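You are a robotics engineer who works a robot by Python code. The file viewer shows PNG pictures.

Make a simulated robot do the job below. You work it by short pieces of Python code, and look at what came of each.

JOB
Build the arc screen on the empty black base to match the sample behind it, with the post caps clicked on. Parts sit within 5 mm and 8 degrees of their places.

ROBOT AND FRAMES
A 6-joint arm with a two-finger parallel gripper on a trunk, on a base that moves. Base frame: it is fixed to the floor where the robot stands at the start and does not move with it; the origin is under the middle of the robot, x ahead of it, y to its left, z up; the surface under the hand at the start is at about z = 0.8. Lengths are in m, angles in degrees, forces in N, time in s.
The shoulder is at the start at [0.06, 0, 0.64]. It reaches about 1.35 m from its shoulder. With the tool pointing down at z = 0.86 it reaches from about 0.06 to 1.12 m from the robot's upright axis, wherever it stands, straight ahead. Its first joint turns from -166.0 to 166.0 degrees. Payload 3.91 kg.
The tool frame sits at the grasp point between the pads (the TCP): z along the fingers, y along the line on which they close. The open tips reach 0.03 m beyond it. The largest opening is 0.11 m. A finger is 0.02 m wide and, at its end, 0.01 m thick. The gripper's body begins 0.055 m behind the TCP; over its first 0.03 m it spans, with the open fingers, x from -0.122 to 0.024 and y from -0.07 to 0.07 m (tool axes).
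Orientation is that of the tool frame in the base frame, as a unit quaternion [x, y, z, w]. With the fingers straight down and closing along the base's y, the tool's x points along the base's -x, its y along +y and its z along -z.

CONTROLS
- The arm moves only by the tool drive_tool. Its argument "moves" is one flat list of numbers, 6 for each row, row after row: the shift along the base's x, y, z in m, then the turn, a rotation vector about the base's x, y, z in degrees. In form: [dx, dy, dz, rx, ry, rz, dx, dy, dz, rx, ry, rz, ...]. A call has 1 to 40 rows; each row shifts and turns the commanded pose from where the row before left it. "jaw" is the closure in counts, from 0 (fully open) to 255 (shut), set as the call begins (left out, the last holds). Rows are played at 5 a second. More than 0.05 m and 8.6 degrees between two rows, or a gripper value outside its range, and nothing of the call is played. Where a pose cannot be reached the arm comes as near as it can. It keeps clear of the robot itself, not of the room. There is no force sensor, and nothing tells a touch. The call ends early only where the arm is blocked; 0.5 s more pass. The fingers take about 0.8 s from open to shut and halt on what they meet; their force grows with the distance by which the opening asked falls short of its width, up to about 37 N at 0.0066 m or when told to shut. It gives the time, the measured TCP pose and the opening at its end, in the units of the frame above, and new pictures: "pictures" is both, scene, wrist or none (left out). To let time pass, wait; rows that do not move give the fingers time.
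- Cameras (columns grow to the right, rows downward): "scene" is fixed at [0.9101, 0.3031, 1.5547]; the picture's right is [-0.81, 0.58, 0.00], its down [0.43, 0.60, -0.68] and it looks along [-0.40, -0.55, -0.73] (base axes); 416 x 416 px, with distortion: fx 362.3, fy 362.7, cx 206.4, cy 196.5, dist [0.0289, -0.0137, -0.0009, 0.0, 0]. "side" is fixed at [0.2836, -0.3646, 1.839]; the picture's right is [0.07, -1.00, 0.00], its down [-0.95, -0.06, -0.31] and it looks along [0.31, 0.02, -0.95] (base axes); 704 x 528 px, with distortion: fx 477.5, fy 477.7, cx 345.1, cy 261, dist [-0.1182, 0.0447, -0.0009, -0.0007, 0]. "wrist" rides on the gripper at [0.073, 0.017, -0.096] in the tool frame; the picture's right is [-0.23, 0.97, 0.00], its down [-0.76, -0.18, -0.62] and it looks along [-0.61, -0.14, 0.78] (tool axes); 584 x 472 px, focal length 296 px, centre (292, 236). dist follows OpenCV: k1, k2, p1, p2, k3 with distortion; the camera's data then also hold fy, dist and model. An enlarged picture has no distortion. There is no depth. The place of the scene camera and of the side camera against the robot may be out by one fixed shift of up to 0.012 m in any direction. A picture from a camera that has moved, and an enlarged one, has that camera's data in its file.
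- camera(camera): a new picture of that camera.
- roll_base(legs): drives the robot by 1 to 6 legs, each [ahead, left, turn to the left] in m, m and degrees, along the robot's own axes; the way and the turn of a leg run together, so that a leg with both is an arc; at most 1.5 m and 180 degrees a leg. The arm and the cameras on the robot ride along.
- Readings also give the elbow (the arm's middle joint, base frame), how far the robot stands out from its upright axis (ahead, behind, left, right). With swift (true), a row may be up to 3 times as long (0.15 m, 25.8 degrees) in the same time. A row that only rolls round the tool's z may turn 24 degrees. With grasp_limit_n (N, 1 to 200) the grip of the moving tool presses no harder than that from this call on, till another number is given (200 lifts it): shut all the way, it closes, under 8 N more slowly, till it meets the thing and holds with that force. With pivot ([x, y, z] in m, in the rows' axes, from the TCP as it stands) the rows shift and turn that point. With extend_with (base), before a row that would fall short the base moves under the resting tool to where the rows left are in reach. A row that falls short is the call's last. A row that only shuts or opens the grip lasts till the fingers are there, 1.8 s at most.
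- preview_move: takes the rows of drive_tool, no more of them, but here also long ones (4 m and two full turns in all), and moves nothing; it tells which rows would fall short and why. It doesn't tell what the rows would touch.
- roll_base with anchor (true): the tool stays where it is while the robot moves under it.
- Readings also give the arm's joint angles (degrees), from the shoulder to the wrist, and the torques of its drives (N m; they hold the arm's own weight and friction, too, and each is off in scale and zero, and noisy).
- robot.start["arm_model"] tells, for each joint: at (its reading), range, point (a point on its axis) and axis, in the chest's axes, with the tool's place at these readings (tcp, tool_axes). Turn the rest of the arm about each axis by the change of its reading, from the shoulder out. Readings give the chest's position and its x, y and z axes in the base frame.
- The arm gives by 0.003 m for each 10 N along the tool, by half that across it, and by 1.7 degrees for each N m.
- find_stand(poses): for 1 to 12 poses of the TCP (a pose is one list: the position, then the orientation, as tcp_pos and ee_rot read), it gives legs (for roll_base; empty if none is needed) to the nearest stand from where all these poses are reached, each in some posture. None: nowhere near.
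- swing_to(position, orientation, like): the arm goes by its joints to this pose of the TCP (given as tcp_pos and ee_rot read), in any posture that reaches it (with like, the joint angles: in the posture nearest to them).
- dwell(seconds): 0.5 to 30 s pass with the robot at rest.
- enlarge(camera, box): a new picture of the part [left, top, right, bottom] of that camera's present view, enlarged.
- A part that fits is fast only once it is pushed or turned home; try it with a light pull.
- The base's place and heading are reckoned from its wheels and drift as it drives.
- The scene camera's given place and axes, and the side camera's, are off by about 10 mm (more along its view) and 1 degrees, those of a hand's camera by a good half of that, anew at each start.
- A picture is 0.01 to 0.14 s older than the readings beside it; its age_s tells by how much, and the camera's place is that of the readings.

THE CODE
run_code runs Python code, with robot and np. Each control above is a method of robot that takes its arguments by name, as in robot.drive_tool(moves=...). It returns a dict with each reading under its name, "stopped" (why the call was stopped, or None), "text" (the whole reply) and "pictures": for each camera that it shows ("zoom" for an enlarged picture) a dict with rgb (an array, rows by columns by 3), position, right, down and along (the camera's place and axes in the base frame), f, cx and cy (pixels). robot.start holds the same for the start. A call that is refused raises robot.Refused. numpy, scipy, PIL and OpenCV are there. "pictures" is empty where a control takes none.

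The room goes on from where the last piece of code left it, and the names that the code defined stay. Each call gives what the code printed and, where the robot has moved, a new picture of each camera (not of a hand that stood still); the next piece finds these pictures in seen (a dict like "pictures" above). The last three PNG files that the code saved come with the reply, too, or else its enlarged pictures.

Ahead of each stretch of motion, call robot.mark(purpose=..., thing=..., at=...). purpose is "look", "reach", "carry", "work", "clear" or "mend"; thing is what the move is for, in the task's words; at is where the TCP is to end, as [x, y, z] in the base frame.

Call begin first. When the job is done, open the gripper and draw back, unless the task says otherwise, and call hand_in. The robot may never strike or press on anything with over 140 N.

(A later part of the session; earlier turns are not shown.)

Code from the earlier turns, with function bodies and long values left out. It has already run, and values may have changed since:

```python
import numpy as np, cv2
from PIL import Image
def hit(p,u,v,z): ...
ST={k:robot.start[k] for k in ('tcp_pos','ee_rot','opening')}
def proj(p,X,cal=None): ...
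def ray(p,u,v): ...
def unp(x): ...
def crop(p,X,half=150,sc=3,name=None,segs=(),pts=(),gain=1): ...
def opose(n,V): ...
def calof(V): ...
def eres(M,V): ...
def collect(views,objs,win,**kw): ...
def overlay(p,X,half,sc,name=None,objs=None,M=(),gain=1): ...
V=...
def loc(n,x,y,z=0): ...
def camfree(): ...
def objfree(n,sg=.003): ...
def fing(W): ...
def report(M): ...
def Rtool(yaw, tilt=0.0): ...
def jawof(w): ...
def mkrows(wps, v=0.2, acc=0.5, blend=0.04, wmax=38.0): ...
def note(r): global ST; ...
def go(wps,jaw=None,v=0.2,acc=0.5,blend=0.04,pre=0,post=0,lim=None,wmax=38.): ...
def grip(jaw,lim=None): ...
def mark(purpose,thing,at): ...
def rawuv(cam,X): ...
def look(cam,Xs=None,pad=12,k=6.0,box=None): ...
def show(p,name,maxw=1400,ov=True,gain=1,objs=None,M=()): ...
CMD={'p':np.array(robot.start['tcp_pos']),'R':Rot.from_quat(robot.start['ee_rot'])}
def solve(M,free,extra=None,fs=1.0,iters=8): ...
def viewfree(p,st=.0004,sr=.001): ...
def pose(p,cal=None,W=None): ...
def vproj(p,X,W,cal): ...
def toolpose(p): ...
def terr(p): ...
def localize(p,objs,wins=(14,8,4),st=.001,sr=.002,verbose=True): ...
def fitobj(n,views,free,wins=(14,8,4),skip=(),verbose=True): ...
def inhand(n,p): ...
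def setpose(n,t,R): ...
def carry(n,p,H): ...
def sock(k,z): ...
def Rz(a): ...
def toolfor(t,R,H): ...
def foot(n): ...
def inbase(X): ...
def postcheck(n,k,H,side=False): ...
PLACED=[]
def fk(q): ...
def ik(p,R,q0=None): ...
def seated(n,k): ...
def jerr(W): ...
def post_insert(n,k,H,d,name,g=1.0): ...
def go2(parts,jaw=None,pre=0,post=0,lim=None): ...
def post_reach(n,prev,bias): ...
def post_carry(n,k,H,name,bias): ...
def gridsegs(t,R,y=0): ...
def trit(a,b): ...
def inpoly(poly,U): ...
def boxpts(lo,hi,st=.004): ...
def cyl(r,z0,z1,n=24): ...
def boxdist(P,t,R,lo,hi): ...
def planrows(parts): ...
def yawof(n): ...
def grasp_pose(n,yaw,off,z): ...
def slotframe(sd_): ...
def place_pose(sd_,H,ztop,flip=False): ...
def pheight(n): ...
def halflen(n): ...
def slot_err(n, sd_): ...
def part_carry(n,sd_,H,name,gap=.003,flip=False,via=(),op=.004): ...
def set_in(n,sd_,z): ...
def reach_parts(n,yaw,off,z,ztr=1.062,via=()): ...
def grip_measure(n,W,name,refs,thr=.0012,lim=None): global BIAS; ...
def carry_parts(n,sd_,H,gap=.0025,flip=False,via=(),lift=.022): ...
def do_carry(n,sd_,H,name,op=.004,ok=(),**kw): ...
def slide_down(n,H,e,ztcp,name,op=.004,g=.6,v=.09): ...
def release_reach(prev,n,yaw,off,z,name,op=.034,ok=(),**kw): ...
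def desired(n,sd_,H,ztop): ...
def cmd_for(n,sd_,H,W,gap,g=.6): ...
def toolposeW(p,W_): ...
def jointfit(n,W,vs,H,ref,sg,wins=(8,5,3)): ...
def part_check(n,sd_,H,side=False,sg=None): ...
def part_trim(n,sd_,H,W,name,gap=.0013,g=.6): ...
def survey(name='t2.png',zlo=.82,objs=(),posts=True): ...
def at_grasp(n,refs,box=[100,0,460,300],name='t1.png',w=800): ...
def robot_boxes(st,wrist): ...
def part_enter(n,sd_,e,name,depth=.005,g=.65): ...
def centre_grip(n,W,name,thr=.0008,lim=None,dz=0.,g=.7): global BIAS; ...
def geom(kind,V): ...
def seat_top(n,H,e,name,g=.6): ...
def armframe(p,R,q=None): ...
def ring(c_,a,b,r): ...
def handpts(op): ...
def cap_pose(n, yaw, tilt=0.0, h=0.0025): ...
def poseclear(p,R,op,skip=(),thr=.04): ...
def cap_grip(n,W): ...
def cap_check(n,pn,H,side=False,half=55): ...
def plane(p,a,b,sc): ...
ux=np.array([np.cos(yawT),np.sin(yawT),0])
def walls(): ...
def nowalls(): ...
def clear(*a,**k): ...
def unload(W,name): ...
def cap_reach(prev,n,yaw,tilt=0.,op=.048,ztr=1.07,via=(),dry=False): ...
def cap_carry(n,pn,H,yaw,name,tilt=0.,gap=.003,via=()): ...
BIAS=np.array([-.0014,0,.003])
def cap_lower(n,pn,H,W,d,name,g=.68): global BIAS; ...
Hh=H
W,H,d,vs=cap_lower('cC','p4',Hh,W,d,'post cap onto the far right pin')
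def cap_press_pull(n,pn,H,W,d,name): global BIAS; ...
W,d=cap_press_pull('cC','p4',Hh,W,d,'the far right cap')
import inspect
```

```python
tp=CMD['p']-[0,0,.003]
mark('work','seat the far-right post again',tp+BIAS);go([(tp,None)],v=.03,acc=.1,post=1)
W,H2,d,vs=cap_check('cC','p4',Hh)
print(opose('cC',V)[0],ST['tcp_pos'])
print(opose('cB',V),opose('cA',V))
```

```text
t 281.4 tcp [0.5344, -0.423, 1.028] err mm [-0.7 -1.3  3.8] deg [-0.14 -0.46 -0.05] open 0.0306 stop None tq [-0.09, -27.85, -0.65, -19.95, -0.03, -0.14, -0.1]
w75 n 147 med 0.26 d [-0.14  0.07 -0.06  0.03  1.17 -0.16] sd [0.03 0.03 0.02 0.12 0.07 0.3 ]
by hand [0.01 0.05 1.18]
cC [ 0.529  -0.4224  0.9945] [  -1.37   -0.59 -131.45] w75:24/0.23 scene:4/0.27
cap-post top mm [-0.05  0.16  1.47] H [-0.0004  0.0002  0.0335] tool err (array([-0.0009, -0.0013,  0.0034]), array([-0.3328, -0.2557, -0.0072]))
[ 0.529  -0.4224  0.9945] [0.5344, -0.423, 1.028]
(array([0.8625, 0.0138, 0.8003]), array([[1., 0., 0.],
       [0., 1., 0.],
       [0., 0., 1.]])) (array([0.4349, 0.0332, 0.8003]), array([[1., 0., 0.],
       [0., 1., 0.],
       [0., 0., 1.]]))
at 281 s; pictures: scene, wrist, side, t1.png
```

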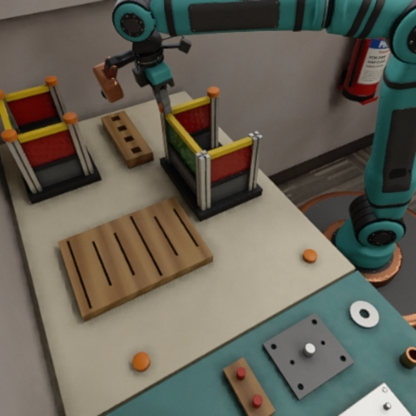

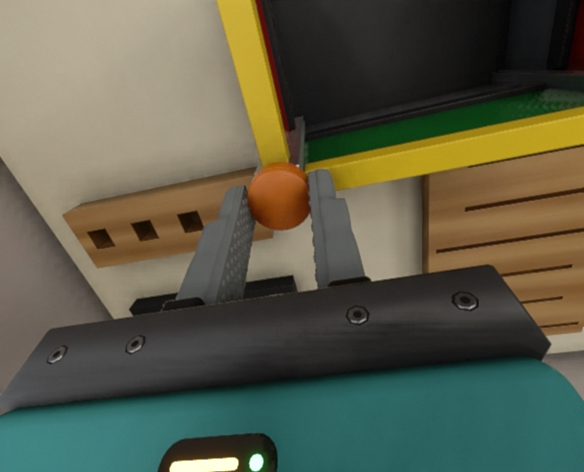

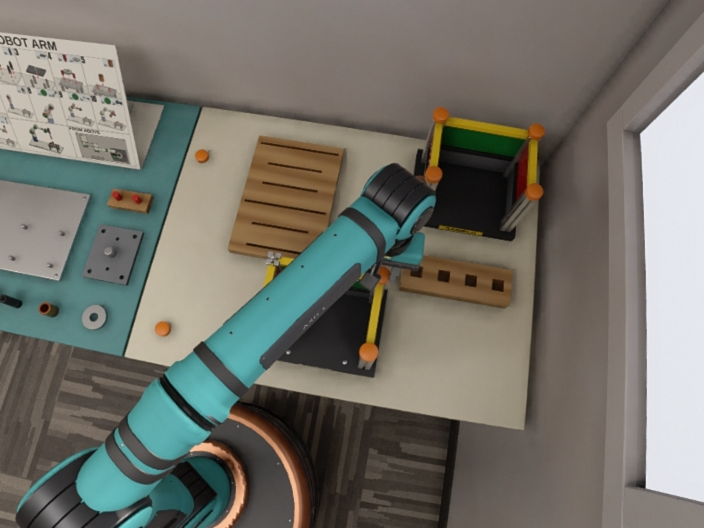

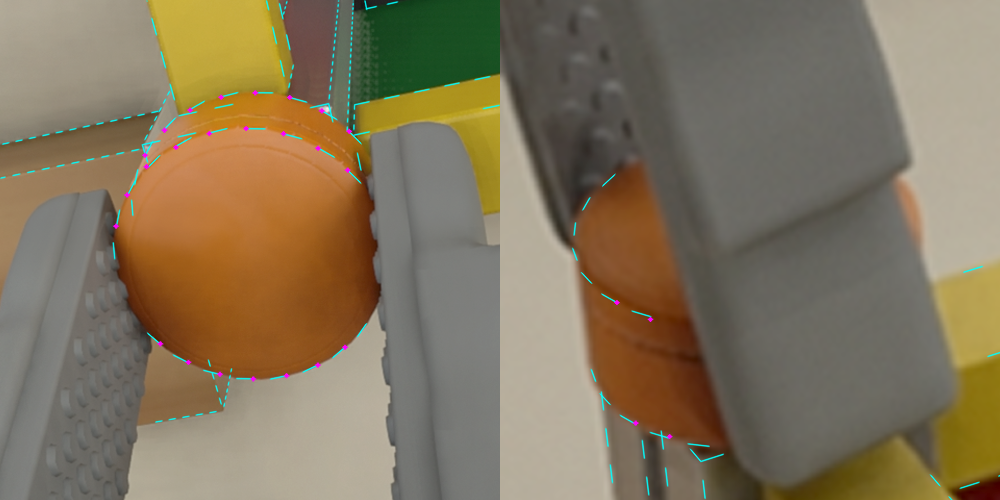

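```python
setpose('cC',np.r_[opose('p4',V)[0][:2],.994],Rz(0));PLACED.append('cC')
BIAS=np.array([-.0013,-.0005,.003])
for yaw in (-6.5,20,45):
    try:
        print(yaw);cap_reach('post cap on the far-right post','cB',yaw,dry=True)
    except Exception as e: print('ERR',e)
p=look('side',[opose('cB',V)[0]+[-.03,-.03,0],opose('cB',V)[0]+[.03,.03,.03]],pad=40);show(p,'t1.png')
```

```text
-6.5
rows 24 end q [-1. 22. 86. -0. 71.  8.] close: {'finger-table': (2.5, 23), 'finger-yL': (7.4, 0), 'finger-cC': (8.0, 0), 'finger-cB': (8.9, 22), 'finger-p4': (12.5, 0), 'finger-y2': (19.5, 0)}
every row is in reach
20
rows 24 end q [ -1.  22.  86.  -0.  71. -19.] close: {'finger-table': (2.5, 23), 'finger-yL': (7.4, 0), 'finger-cC': (8.0, 0), 'finger-cB': (8.3, 22), 'finger-p4': (12.5, 0), 'finger-y2': (19.5, 0), 'copper-wallB': (19.7, 17)}
every row is in reach
45
rows 24 end q [ -1.  22.  86.  -0.  71. -44.] close: {'finger-table': (2.5, 23), 'finger-yL': (7.4, 0), 'finger-cC': (8.0, 0), 'finger-cB': (8.3, 22), 'finger-p4': (12.5, 0), 'finger-y2': (19.5, 0)}
every row is in reach
at 281 s; pictures: scene, wrist, side, t1.png
```

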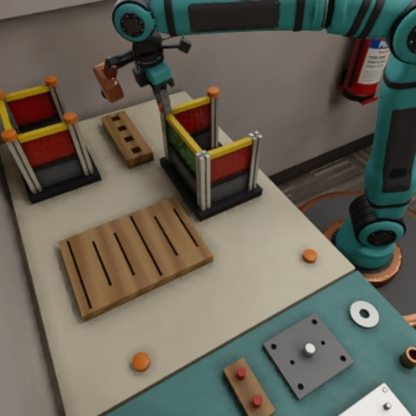

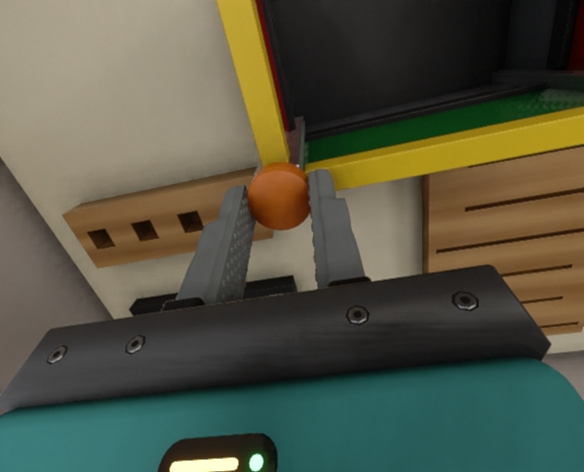

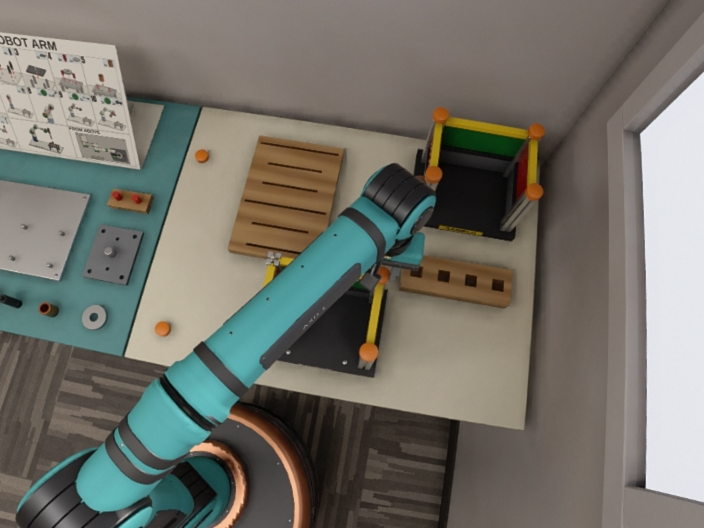

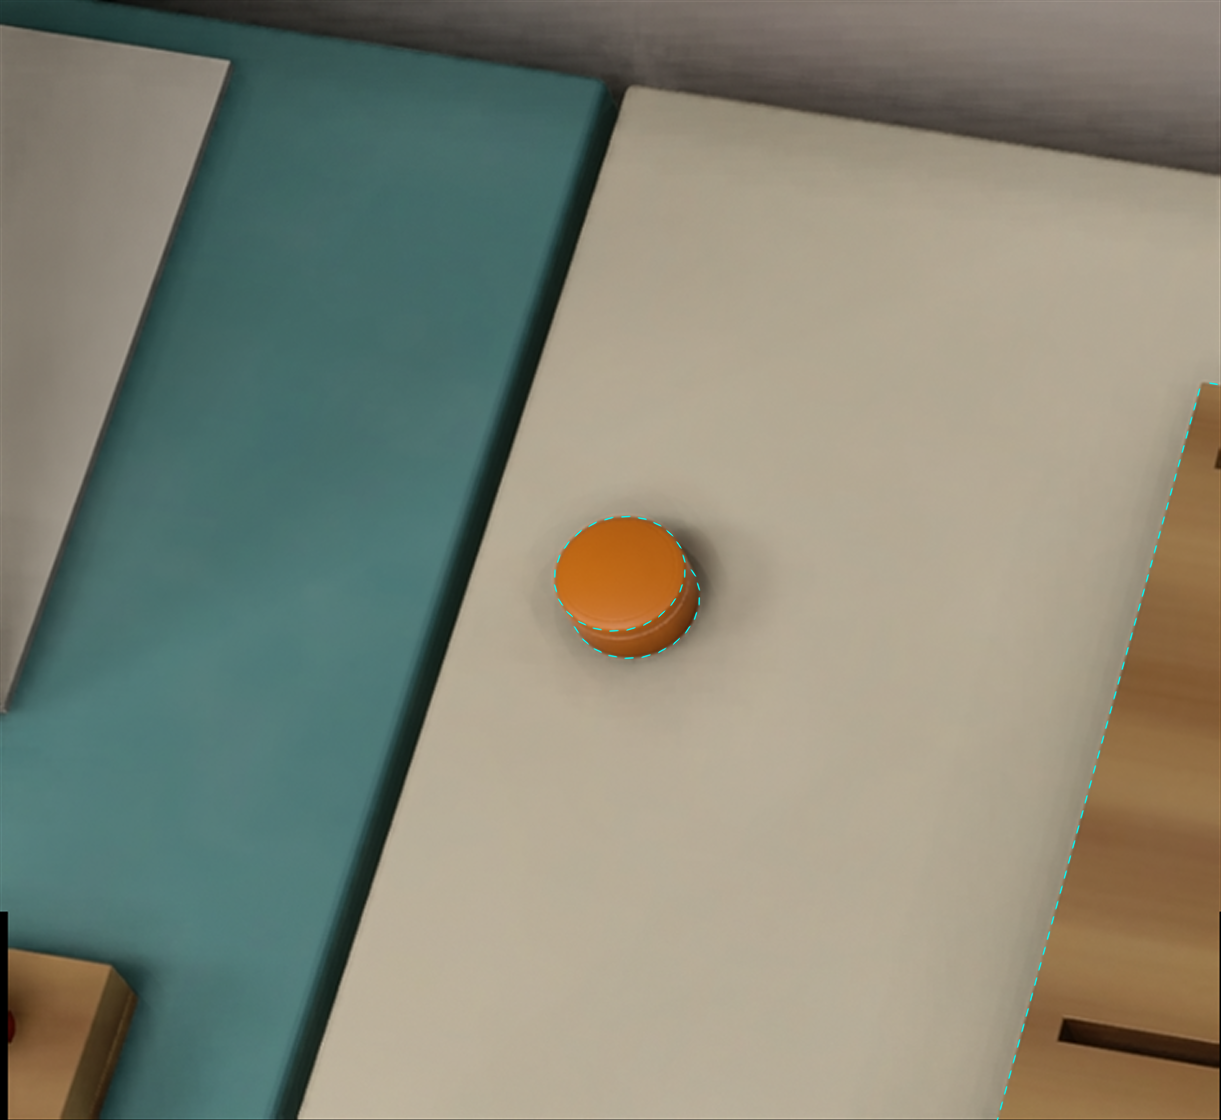

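```python
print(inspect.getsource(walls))
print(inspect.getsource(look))
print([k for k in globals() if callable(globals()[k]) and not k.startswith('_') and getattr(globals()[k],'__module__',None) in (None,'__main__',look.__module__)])
p=look('side',box=[60,20,260,220]);Image.fromarray(p['rgb']).save('t1.png');print(p['rgb'].shape);PS=p
```

```text
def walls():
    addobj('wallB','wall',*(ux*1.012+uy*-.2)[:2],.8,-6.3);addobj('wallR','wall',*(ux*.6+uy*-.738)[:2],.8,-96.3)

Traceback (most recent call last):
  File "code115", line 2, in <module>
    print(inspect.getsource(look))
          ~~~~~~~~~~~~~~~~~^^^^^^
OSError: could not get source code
at 281 s; pictures: none, as the robot has not moved
```

```python
import types
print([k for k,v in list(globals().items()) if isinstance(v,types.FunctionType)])
p=look('side',box=[60,20,260,220]);Image.fromarray(p['rgb']).save('t1.png');print(p['rgb'].shape);PS=p
```

```text
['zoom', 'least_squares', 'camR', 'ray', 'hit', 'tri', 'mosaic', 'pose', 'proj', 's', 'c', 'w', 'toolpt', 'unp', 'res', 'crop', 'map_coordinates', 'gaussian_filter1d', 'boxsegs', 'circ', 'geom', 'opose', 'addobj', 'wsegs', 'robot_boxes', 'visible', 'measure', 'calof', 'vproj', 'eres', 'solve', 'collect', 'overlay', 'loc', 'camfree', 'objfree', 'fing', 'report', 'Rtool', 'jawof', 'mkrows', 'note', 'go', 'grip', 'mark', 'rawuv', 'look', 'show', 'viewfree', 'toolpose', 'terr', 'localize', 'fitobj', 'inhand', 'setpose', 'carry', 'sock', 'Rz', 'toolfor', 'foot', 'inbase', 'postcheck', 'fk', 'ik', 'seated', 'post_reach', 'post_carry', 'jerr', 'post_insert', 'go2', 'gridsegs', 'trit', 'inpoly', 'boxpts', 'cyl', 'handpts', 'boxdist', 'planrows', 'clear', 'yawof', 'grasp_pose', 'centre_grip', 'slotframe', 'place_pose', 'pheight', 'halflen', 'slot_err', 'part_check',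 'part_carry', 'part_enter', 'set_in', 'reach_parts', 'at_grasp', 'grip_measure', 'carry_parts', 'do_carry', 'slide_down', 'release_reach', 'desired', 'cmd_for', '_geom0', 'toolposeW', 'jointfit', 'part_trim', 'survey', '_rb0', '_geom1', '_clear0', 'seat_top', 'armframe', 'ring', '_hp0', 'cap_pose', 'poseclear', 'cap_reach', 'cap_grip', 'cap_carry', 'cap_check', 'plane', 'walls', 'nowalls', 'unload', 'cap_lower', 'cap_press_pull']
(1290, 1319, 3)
at 281 s; pictures: t1.png
```

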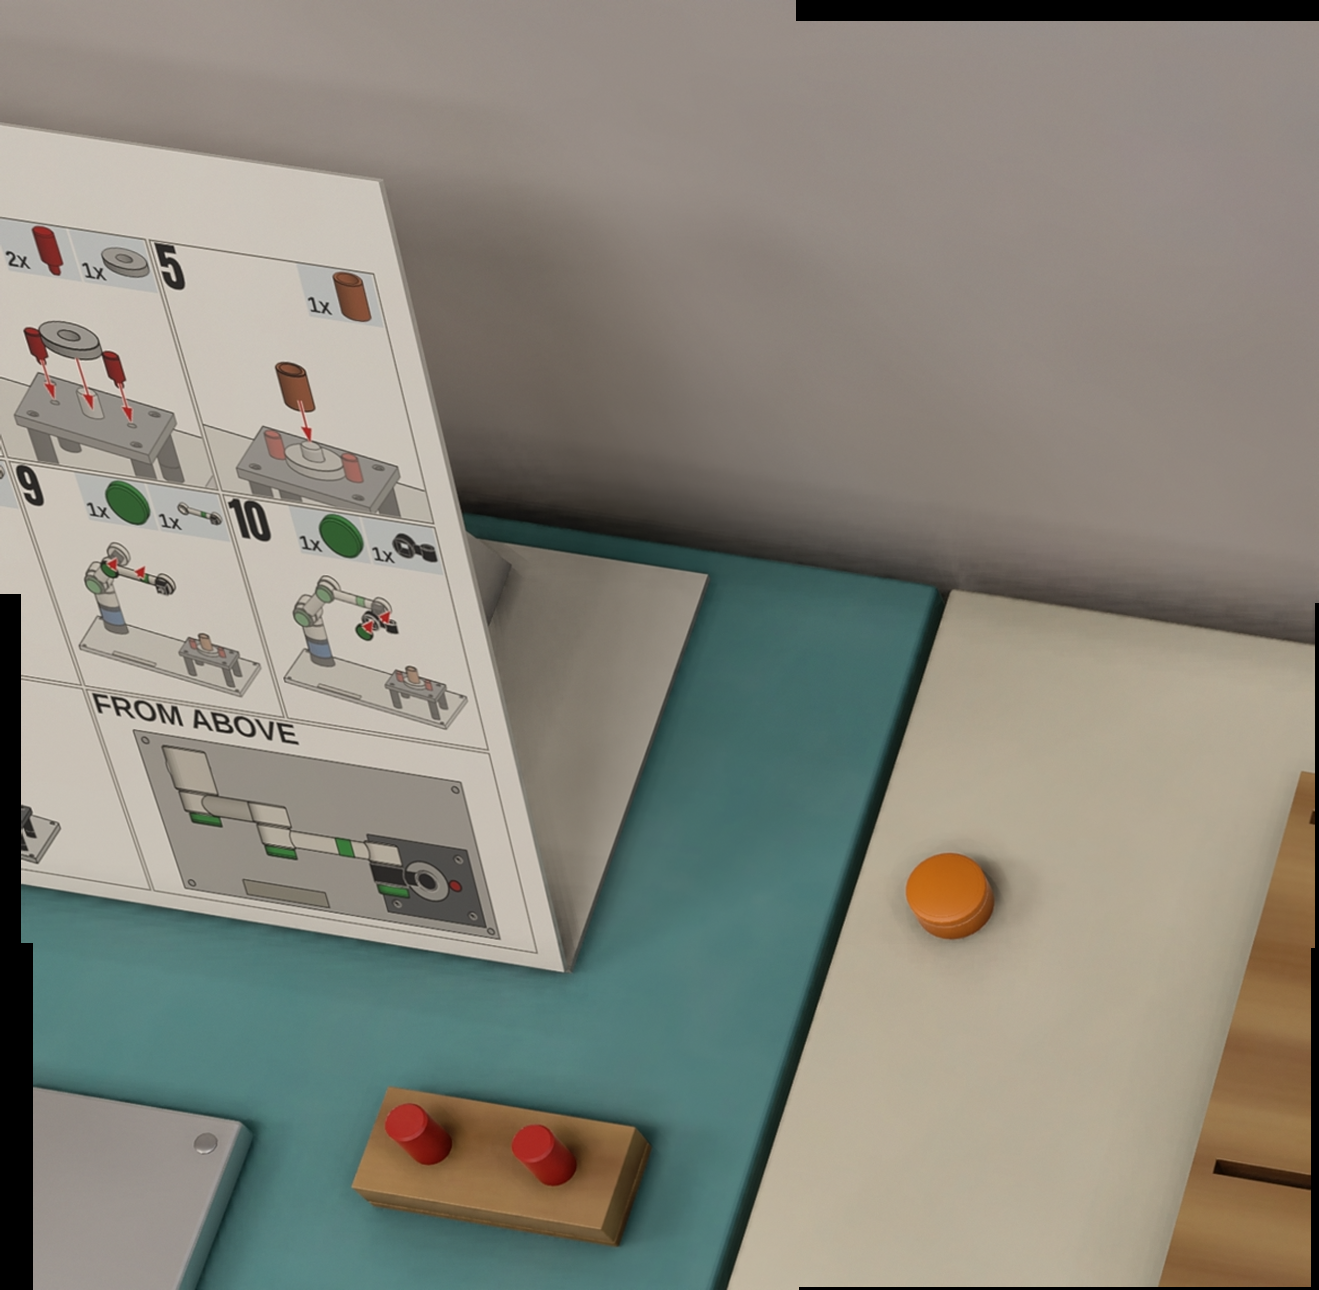

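```python
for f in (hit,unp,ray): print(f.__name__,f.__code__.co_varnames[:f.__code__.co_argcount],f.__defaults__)
from scipy.optimize import least_squares as lsq
def back(p,uv,z):
    r=lsq(lambda x:np.ravel(proj(p,np.r_[x,z]))-uv,[.8,0.]);return r.x
for nm,uv,z in [('table corner',(950,590),.8),('table edge',(1310,643),.8),('sign foot',(570,970),.8),('sign back',(708,575),.8),('sign top',(382,180),1.0),('sign top',(382,180),1.05),('sign top',(382,180),1.1),('cap',(947,888),.814)]:
    x=back(PS,np.array(uv,float),z);print(nm,z,x.round(3),'u',(np.r_[x,0]@ux).round(3))
print('cap u',opose('cB',V)[0]@ux)
Image.fromarray(PS['rgb'][::4,::4]).save('t1.png')
```

```text
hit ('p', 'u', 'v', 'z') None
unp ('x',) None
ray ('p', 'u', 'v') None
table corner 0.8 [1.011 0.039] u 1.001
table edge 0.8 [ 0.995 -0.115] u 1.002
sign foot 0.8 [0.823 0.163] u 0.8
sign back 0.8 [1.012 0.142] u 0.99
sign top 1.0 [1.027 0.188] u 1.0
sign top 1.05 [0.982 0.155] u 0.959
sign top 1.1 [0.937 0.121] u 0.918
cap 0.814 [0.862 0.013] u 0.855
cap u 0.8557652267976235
at 281 s; pictures: t1.png
```

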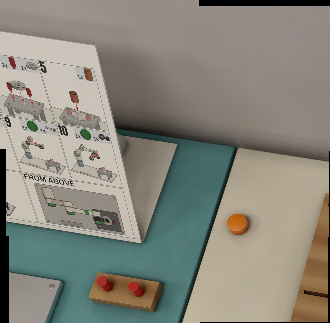

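```python
cap_reach('post cap on the far-right post','cB',-6.5)
W=at_grasp('cB',['prack','qrack','base'],box=[100,0,520,300])
```

```text
rows 24 end q [-1. 22. 86. -0. 71.  8.] close: {'finger-table': (2.5, 23), 'finger-yL': (7.4, 0), 'finger-cC': (8.0, 0), 'finger-cB': (8.9, 22), 'finger-p4': (12.5, 0), 'finger-y2': (19.5, 0)}
every row is in reach
t 282.0 tcp [0.5339, -0.4232, 1.0282] err mm [-1.2 -1.5  4. ] deg [-0.13 -0.46  0.06] open 0.0475 stop None tq [0.39, -27.11, -1.26, -18.13, -0.02, 0.09, -0.28]
t 288.0 tcp [0.8636, 0.0149, 0.8342] err mm [-0.2  0.6  4.4] deg [-0.47 -0.2   0.19] open 0.0475 stop None tq [0.34, -38.84, -0.35, -18.26, 0.19, -0.37, -0.2]
w76 n 35 med 0.4 d [-0.   -0.02 -0.   -0.16  0.26  1.32] sd [0.11 0.11 0.11 0.12 0.08 0.19]
tool err (array([-0.0009,  0.0005,  0.0043]), array([-0.4121, -0.1427,  0.2028])) in hand [ 0.0004 -0.0008  0.0339]
at 288 s; pictures: scene, wrist, side, t1.png
```

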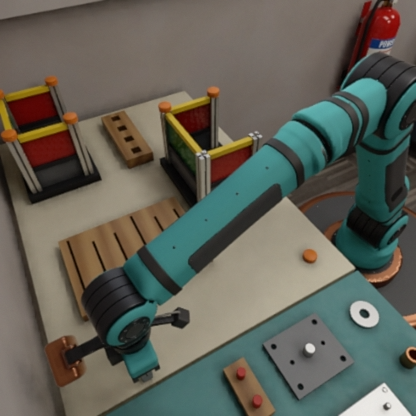

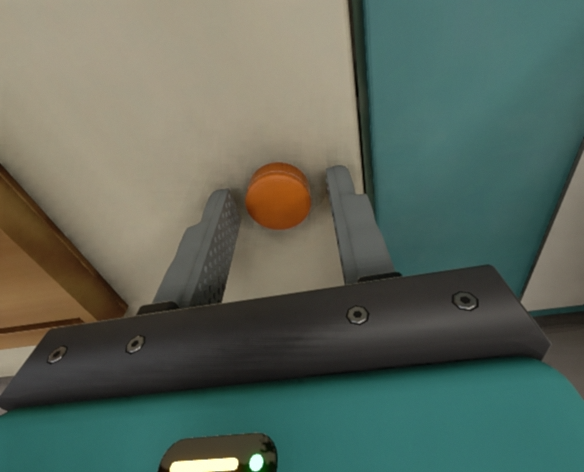

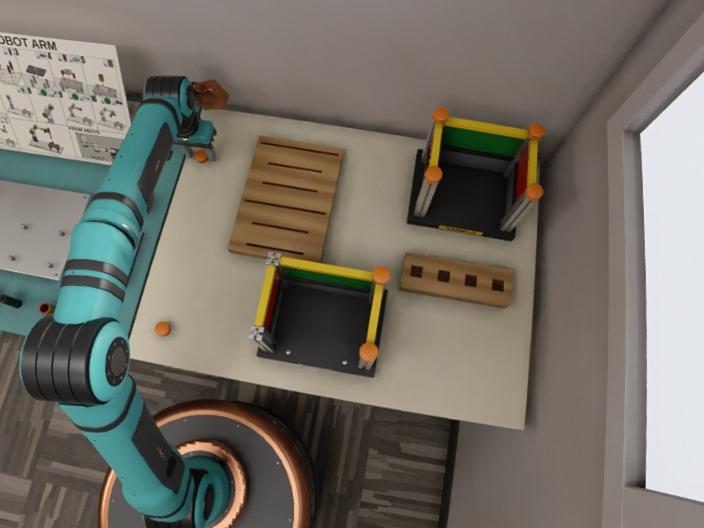

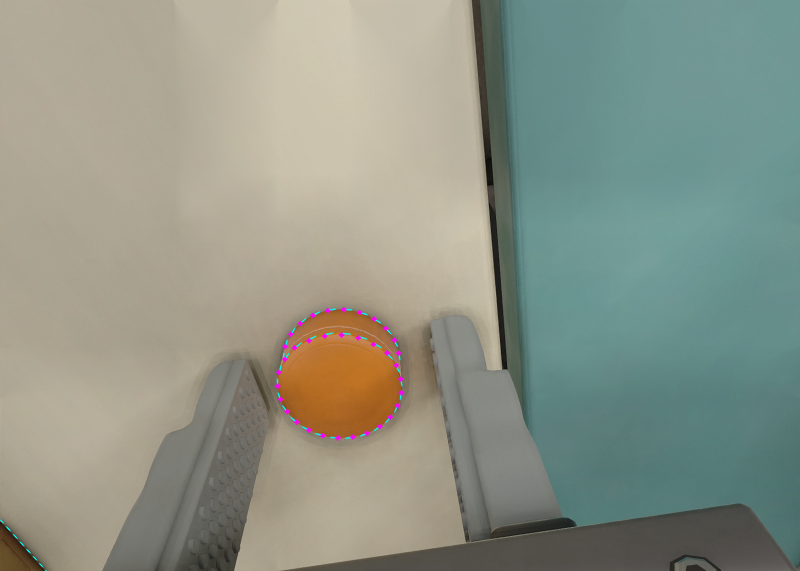

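```python
name='post cap to the far-left post'
H=cap_grip('cB',W)
cap_carry('cB','p1',H,-6.5,name)
W,H,d,vs=cap_check('cB','p1',H)
```

```text
t 288.8 tcp [0.8634, 0.0143, 0.8334] err mm [-0.4  0.   3.6] deg [-0.46 -0.09  0.19] open 0.0306 stop None tq [-0.85, -39.32, -0.4, -17.58, 0.09, -0.4, 0.01]
rows 23 end q [ 24.  -5.  99.  -0.  86. -18.] close: {'held-table': (1.0, 0), 'held-p1': (3.3, 22), 'finger-table': (5.0, 0), 'finger-p1': (14.0, 22), 'held-yL': (15.3, 22), 'held-y1': (15.4, 22), 'finger-yL': (19.3, 22)}
t 294.1 tcp [0.5525, -0.2254, 1.0413] err mm [-0.6 -1.6  3.9] deg [-0.46 -0.09  0.19] open 0.0306 stop None tq [0.13, -17.46, -1.21, -18.64, 0.06, -0.23, -0.21]
w77 n 180 med 0.45 d [ 0.13  0.1  -0.03  0.63 -0.69  0.57] sd [0.02 0.02 0.02 0.1  0.07 0.2 ]
by hand [ 0.56 -2.34 14.23]
cB [ 0.552  -0.2264  1.008 ] [ 0.25  1.48 -0.  ] w77:24/0.18 scene:12/0.30
cap-post top mm [ 0.6  -2.15 14.77] H [0.0003 0.0002 0.0334] tool err (array([-0.0007, -0.0027,  0.004 ]), array([-0.1904,  0.0724,  0.209 ]))
at 294 s; pictures: scene, wrist, side, t1.png
```

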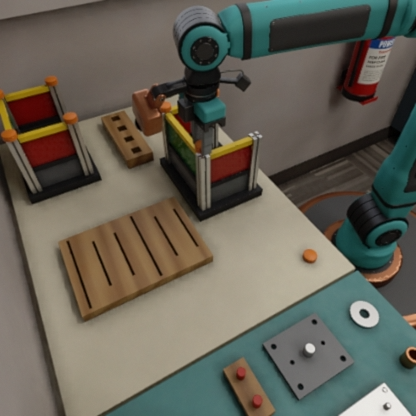

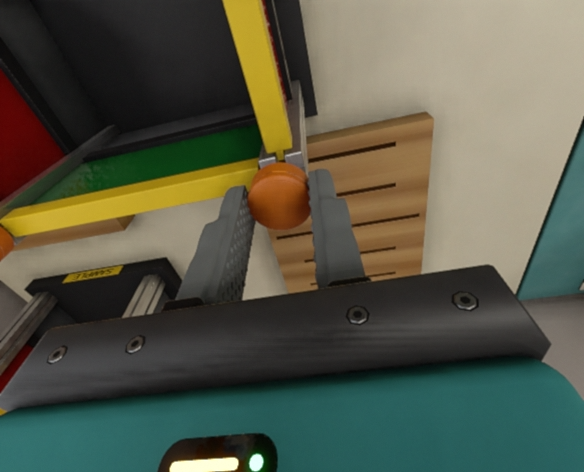

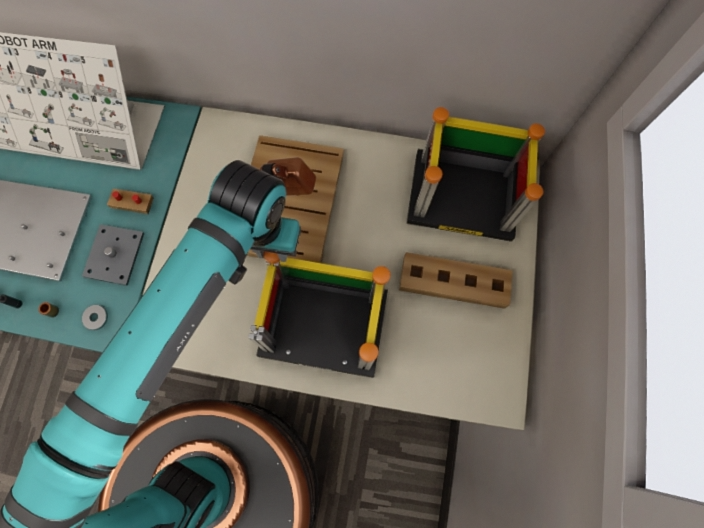

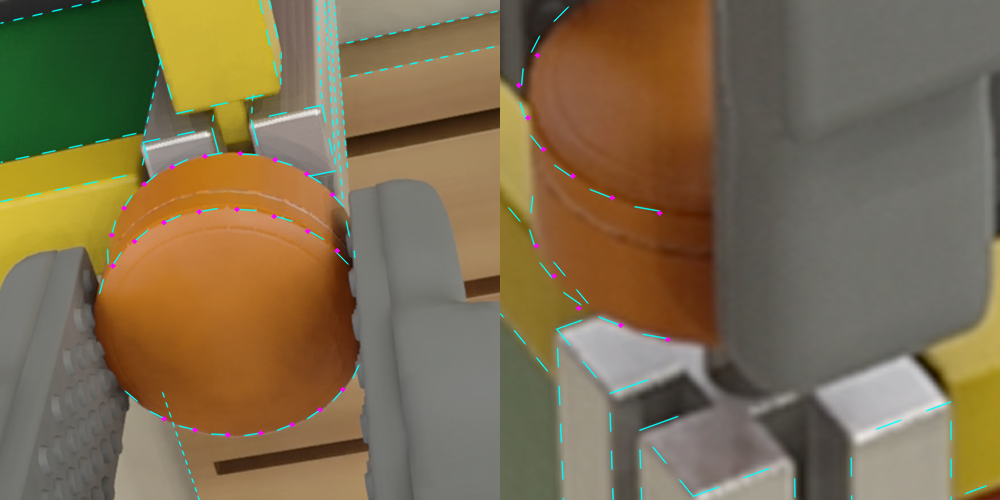

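```python
Hh=H;BIAS=terr(W)[0]
tp=CMD['p']-d*[.72,.72,0]-[0,0,.0015]
mark('carry',name,tp+BIAS);go([(tp,None)],v=.015,acc=.06,post=1)
W,H,d,vs=cap_check('cB','p1',Hh)
```

```text
t 295.1 tcp [0.5515, -0.2225, 1.0403] err mm [-1.2 -0.2  4.4] deg [-0.46 -0.09  0.19] open 0.0306 stop None tq [0.23, -17.06, -0.09, -18.78, 0.16, -0.29, -0.08]
w78 n 178 med 0.46 d [ 0.12  0.09 -0.03  1.32 -0.69  0.33] sd [0.02 0.02 0.02 0.1  0.07 0.2 ]
by hand [-0.01 -0.51 13.16]
cB [ 0.5514 -0.2248  1.0063] [ 0.23  1.51 -0.01] w78:25/0.21 scene:12/0.15
cap-post top mm [ 0.01 -0.53 13.12] H [0.0003 0.0002 0.0334] tool err (array([-0.0009, -0.0026,  0.0039]), array([-0.1716,  0.071 ,  0.2006]))
at 295 s; pictures: scene, wrist, side, t1.png
```

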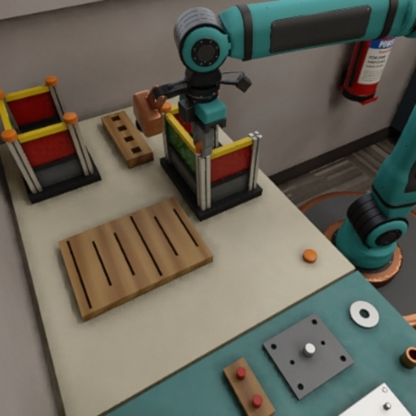

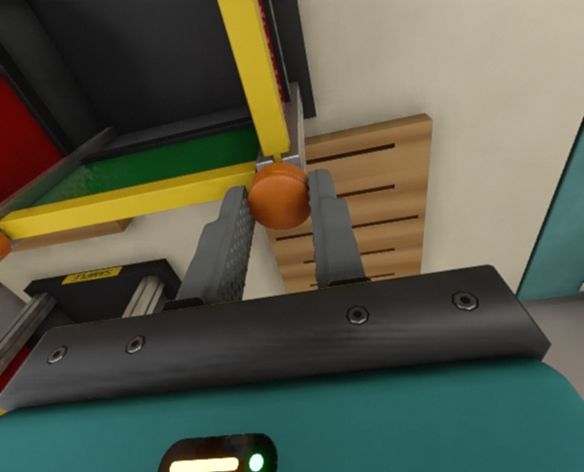

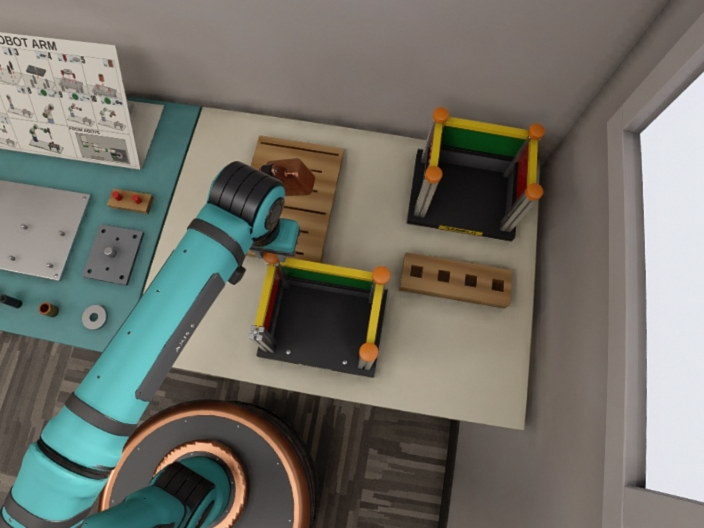

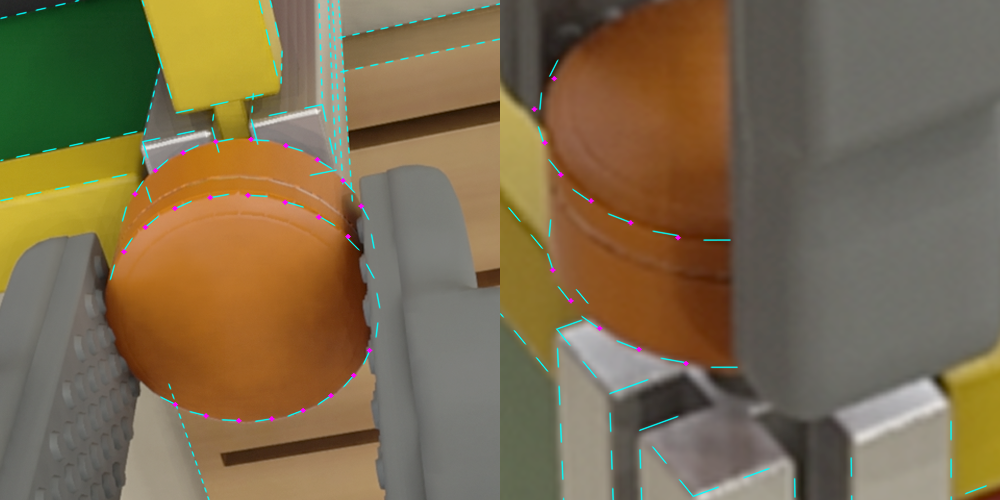

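```python
W,H,d,vs=cap_lower('cB','p1',Hh,W,d,name,g=.8)
```

```text
t 296.6 tcp [0.5526, -0.2237, 1.0295] err mm [-0.1 -1.9  4.8] deg [-0.46 -0.09  0.19] open 0.0306 stop None tq [-0.82, -15.95, -1.12, -17.16, 0.13, -0.18, -0.14]
w79 n 173 med 0.42 d [ 0.1   0.15 -0.03 -0.24 -1.15  0.46] sd [0.02 0.02 0.02 0.1  0.06 0.19]
by hand [0.05 0.41 1.74]
cB [ 0.5513 -0.2238  0.9952] [0.33 1.49 0.01] w79:25/0.21 scene:11/0.41
cap-post top mm [-0.1   0.49  2.01] H [0.0005 0.0002 0.0331] tool err (array([-0.0009, -0.0021,  0.0036]), array([-0.2034,  0.0144,  0.2146]))
at 297 s; pictures: scene, wrist, side, t1.png
```

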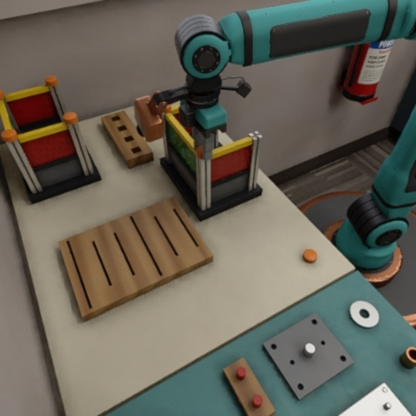

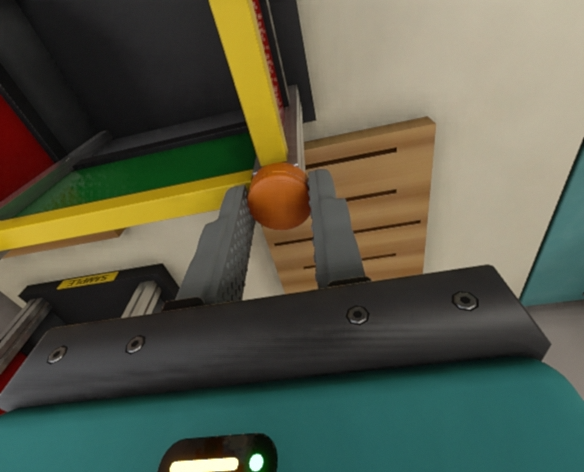

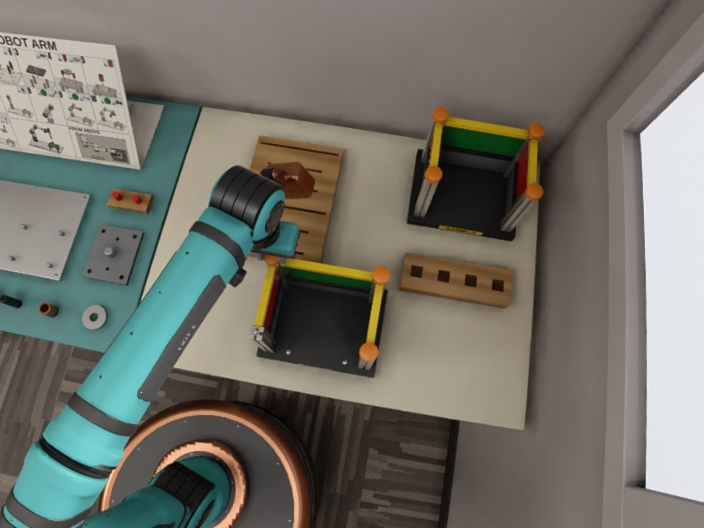

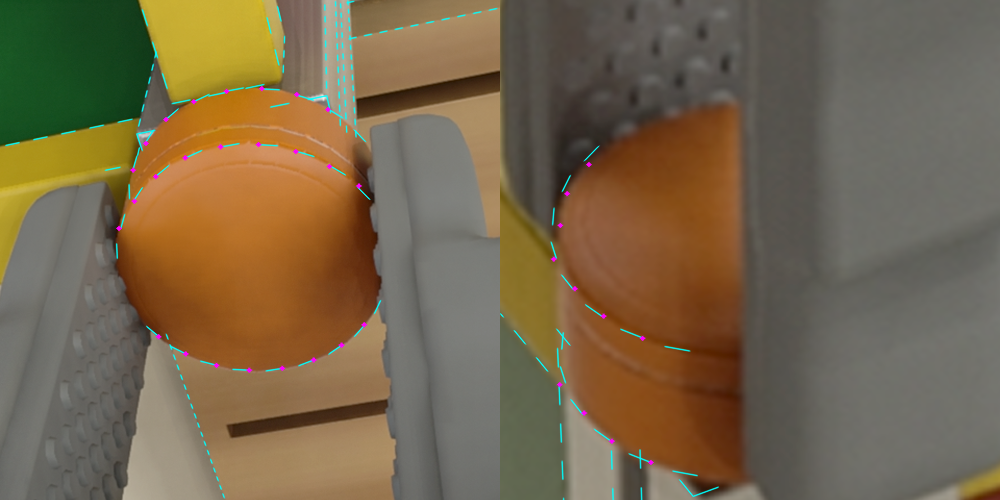

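```python
W,d=cap_press_pull('cB','p1',Hh,W,d,'post cap on the far-left post')
```

```text
t 298.3 tcp [0.5521, -0.2234, 1.0285] err mm [-0.6 -1.3 14.2] deg [-0.48 -0.32  0.31] open 0.0306 stop None tq [-0.35, -6.75, -0.46, -7.09, 0.21, -0.17, -0.13]
w80 n 170 med 0.37 d [ 0.08 -0.   -0.1   0.32 -0.68 -0.13] sd [0.02 0.02 0.02 0.1  0.06 0.19]
by hand [-0.23  0.25  0.78]
cB [ 0.5511 -0.224   0.9941] [0.14 1.27 0.01] w80:25/0.19 scene:11/0.13
cap-post top mm [-0.31  0.27  0.89] H [0.0004 0.0002 0.0332] tool err (array([-0.0014, -0.0019,  0.013 ]), array([-0.3536, -0.1995,  0.2179]))
t 299.5 tcp [0.5498, -0.2244, 1.0296] err mm [-2.9 -2.3  2.4] deg [-0.48 -0.32  0.31] open 0.0306 stop None tq [0.5, -17.78, -0.39, -19.25, 0.12, -0.05, -0.13]
w81 n 166 med 0.48 d [ 0.24  0.07 -0.13  1.07 -1.27 -0.3 ] sd [0.02 0.02 0.02 0.11 0.07 0.2 ]
by hand [-0.58  0.13  3.08]
cB [ 0.5508 -0.2241  0.9964] [0.33 1.34 0.  ] w81:23/0.14 scene:13/0.58
cap-post top mm [-0.63  0.15  3.15] H [0.0004 0.0002 0.0333] tool err (array([-0.0016, -0.0021,  0.0024]), array([-0.212 , -0.0927,  0.2121]))
at 300 s; pictures: scene, wrist, side, t1.png
```

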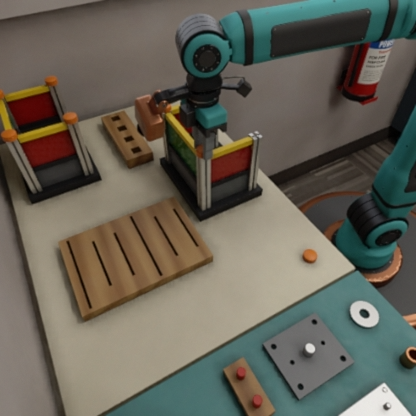

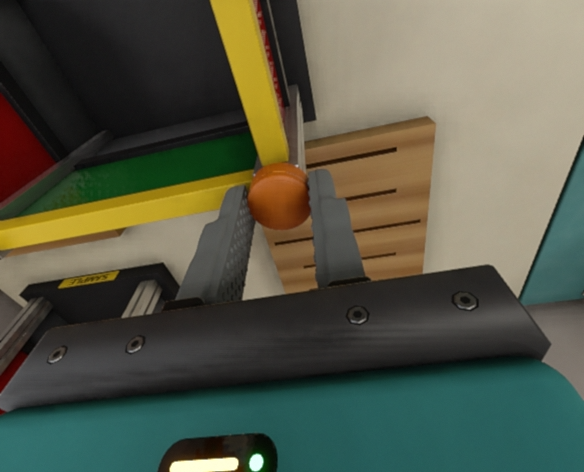

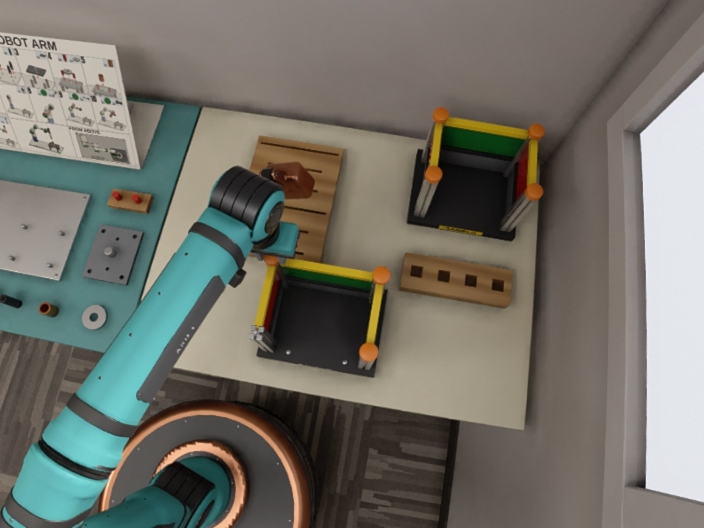

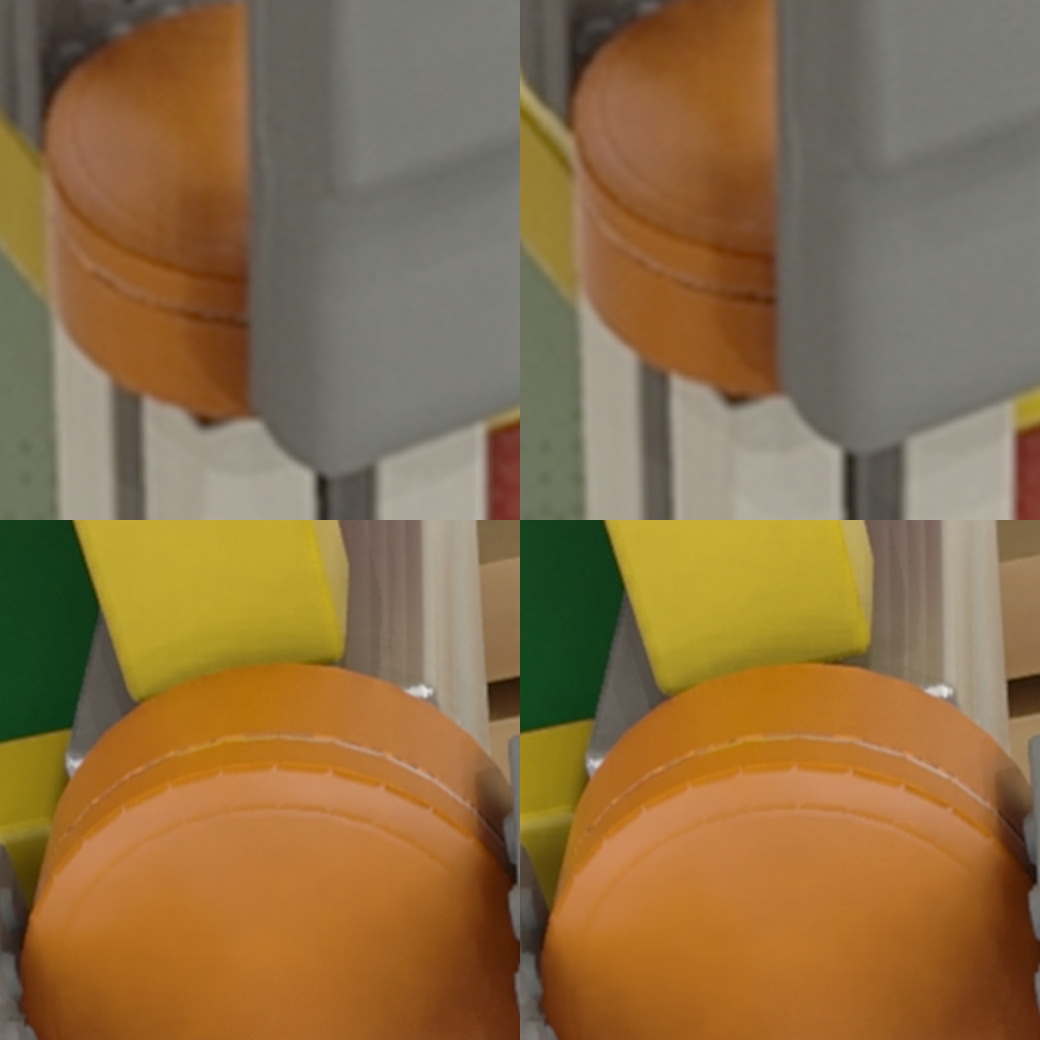

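```python
tp=CMD['p']+[.0003,0,-.0035]
mark('work','seat the far-left post again',tp+BIAS);go([(tp,None)],v=.03,acc=.1,post=1)
W,H2,d,vs=cap_check('cB','p1',Hh)
setpose('cB',np.r_[opose('p1',V)[0][:2],.994],Rz(0));PLACED.append('cB')
BIAS=np.array([-.0012,-.0006,.0034])
for yaw in (-6.5,):
    try:
        print(yaw);cap_reach('post cap on the far-left post','cA',yaw,dry=True)
    except Exception as e: print('ERR',e)
```

```text
t 300.4 tcp [0.5508, -0.2225, 1.0273] err mm [-2.2 -0.4  3.6] deg [-0.24 -0.22  0.19] open 0.0306 stop None tq [0.13, -15.85, -0.49, -18.39, 0.05, -0.02, -0.2]
w82 n 167 med 0.45 d [ 0.3   0.17 -0.04 -0.37 -1.35  0.79] sd [0.03 0.02 0.02 0.11 0.07 0.2 ]
by hand [-0.08 -0.16  0.82]
cB [ 0.5513 -0.2244  0.9942] [ 0.23  1.45 -0.  ] w82:25/0.17 scene:12/0.46
cap-post top mm [-0.18 -0.15  1.03] H [0.0004 0.0002 0.0332] tool err (array([-0.0014, -0.0024,  0.0038]), array([-0.1422,  0.0278,  0.207 ]))
-6.5
rows 17 end q [ -5. -18. 132.  -0.  66.  12.] close: {'finger-table': (2.5, 16), 'finger-cB': (7.3, 0), 'finger-yL': (8.1, 0), 'finger-cA': (8.9, 15), 'finger-p1': (12.2, 0), 'finger-y1': (17.9, 0)}
every row is in reach
at 300 s; pictures: scene, wrist, side, t1.png
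```

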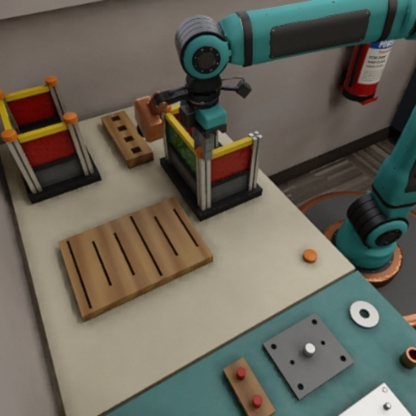

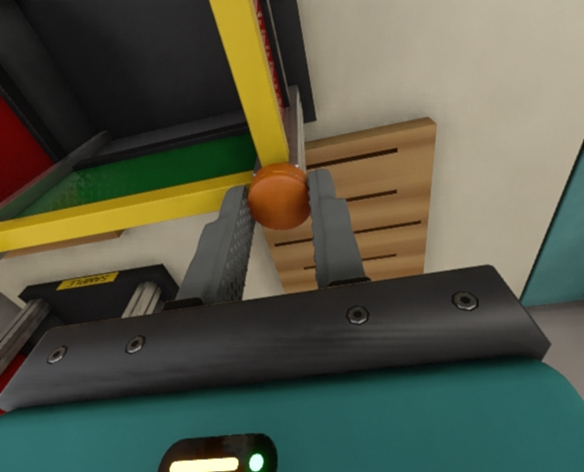

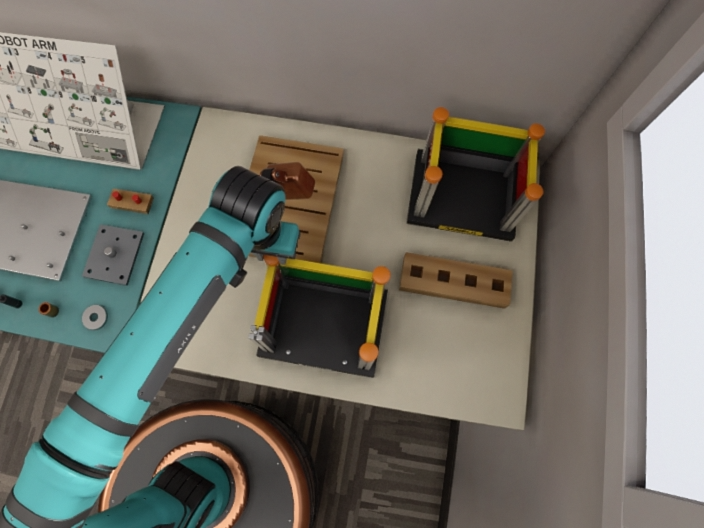

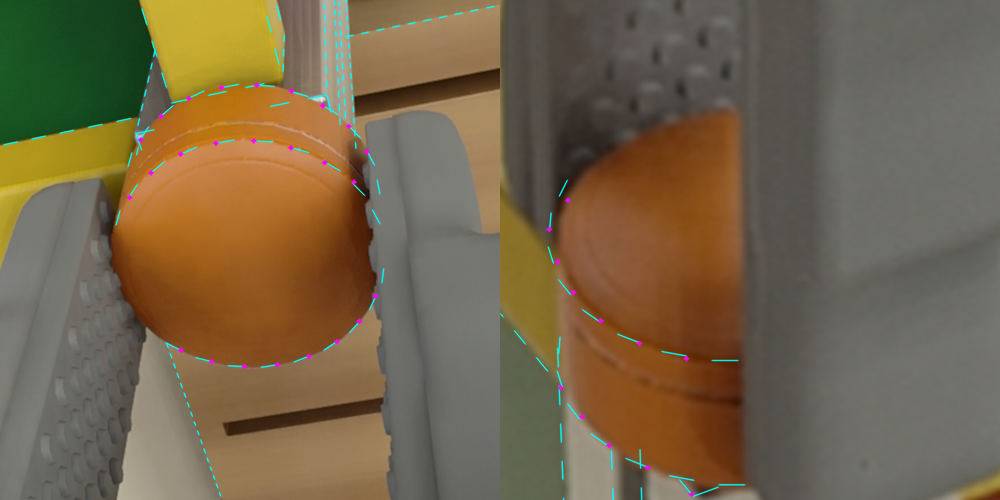

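```python
BIAS=np.array([-.0013,-.0006,.003])
cap_reach('post cap on the far-left post','cA',-6.5)
W=at_grasp('cA',['prack','qrack','base'],box=[100,0,520,300])
```

```text
rows 17 end q [ -5. -18. 132.  -0.  66.  12.] close: {'finger-table': (2.5, 16), 'finger-cB': (7.3, 0), 'finger-yL': (7.7, 0), 'finger-cA': (8.9, 15), 'finger-p1': (12.0, 0), 'finger-y1': (17.7, 0)}
every row is in reach
t 300.9 tcp [0.5511, -0.2226, 1.0269] err mm [-1.9 -0.5  3.2] deg [-0.24 -0.1   0.19] open 0.0475 stop None tq [0.14, -17.25, -0.65, -18.73, 0.12, -0.1, -0.16]
t 304.8 tcp [0.4353, 0.0324, 0.8314] err mm [-0.9 -1.4  1.6] deg [-0.24 -0.1   0.19] open 0.0475 stop None tq [-0.34, -6.29, -0.94, -17.36, 0.09, -0.33, -0.16]
w83 n 35 med 0.36 d [-0.04 -0.01  0.   -0.35 -0.87  0.74] sd [0.11 0.11 0.11 0.11 0.07 0.18]
tool err (array([-0.0008, -0.0016,  0.0014]), array([-0.4841, -0.008 ,  0.2648])) in hand [0.0007 0.0012 0.0309]
at 305 s; pictures: scene, wrist, side, t1.png
```

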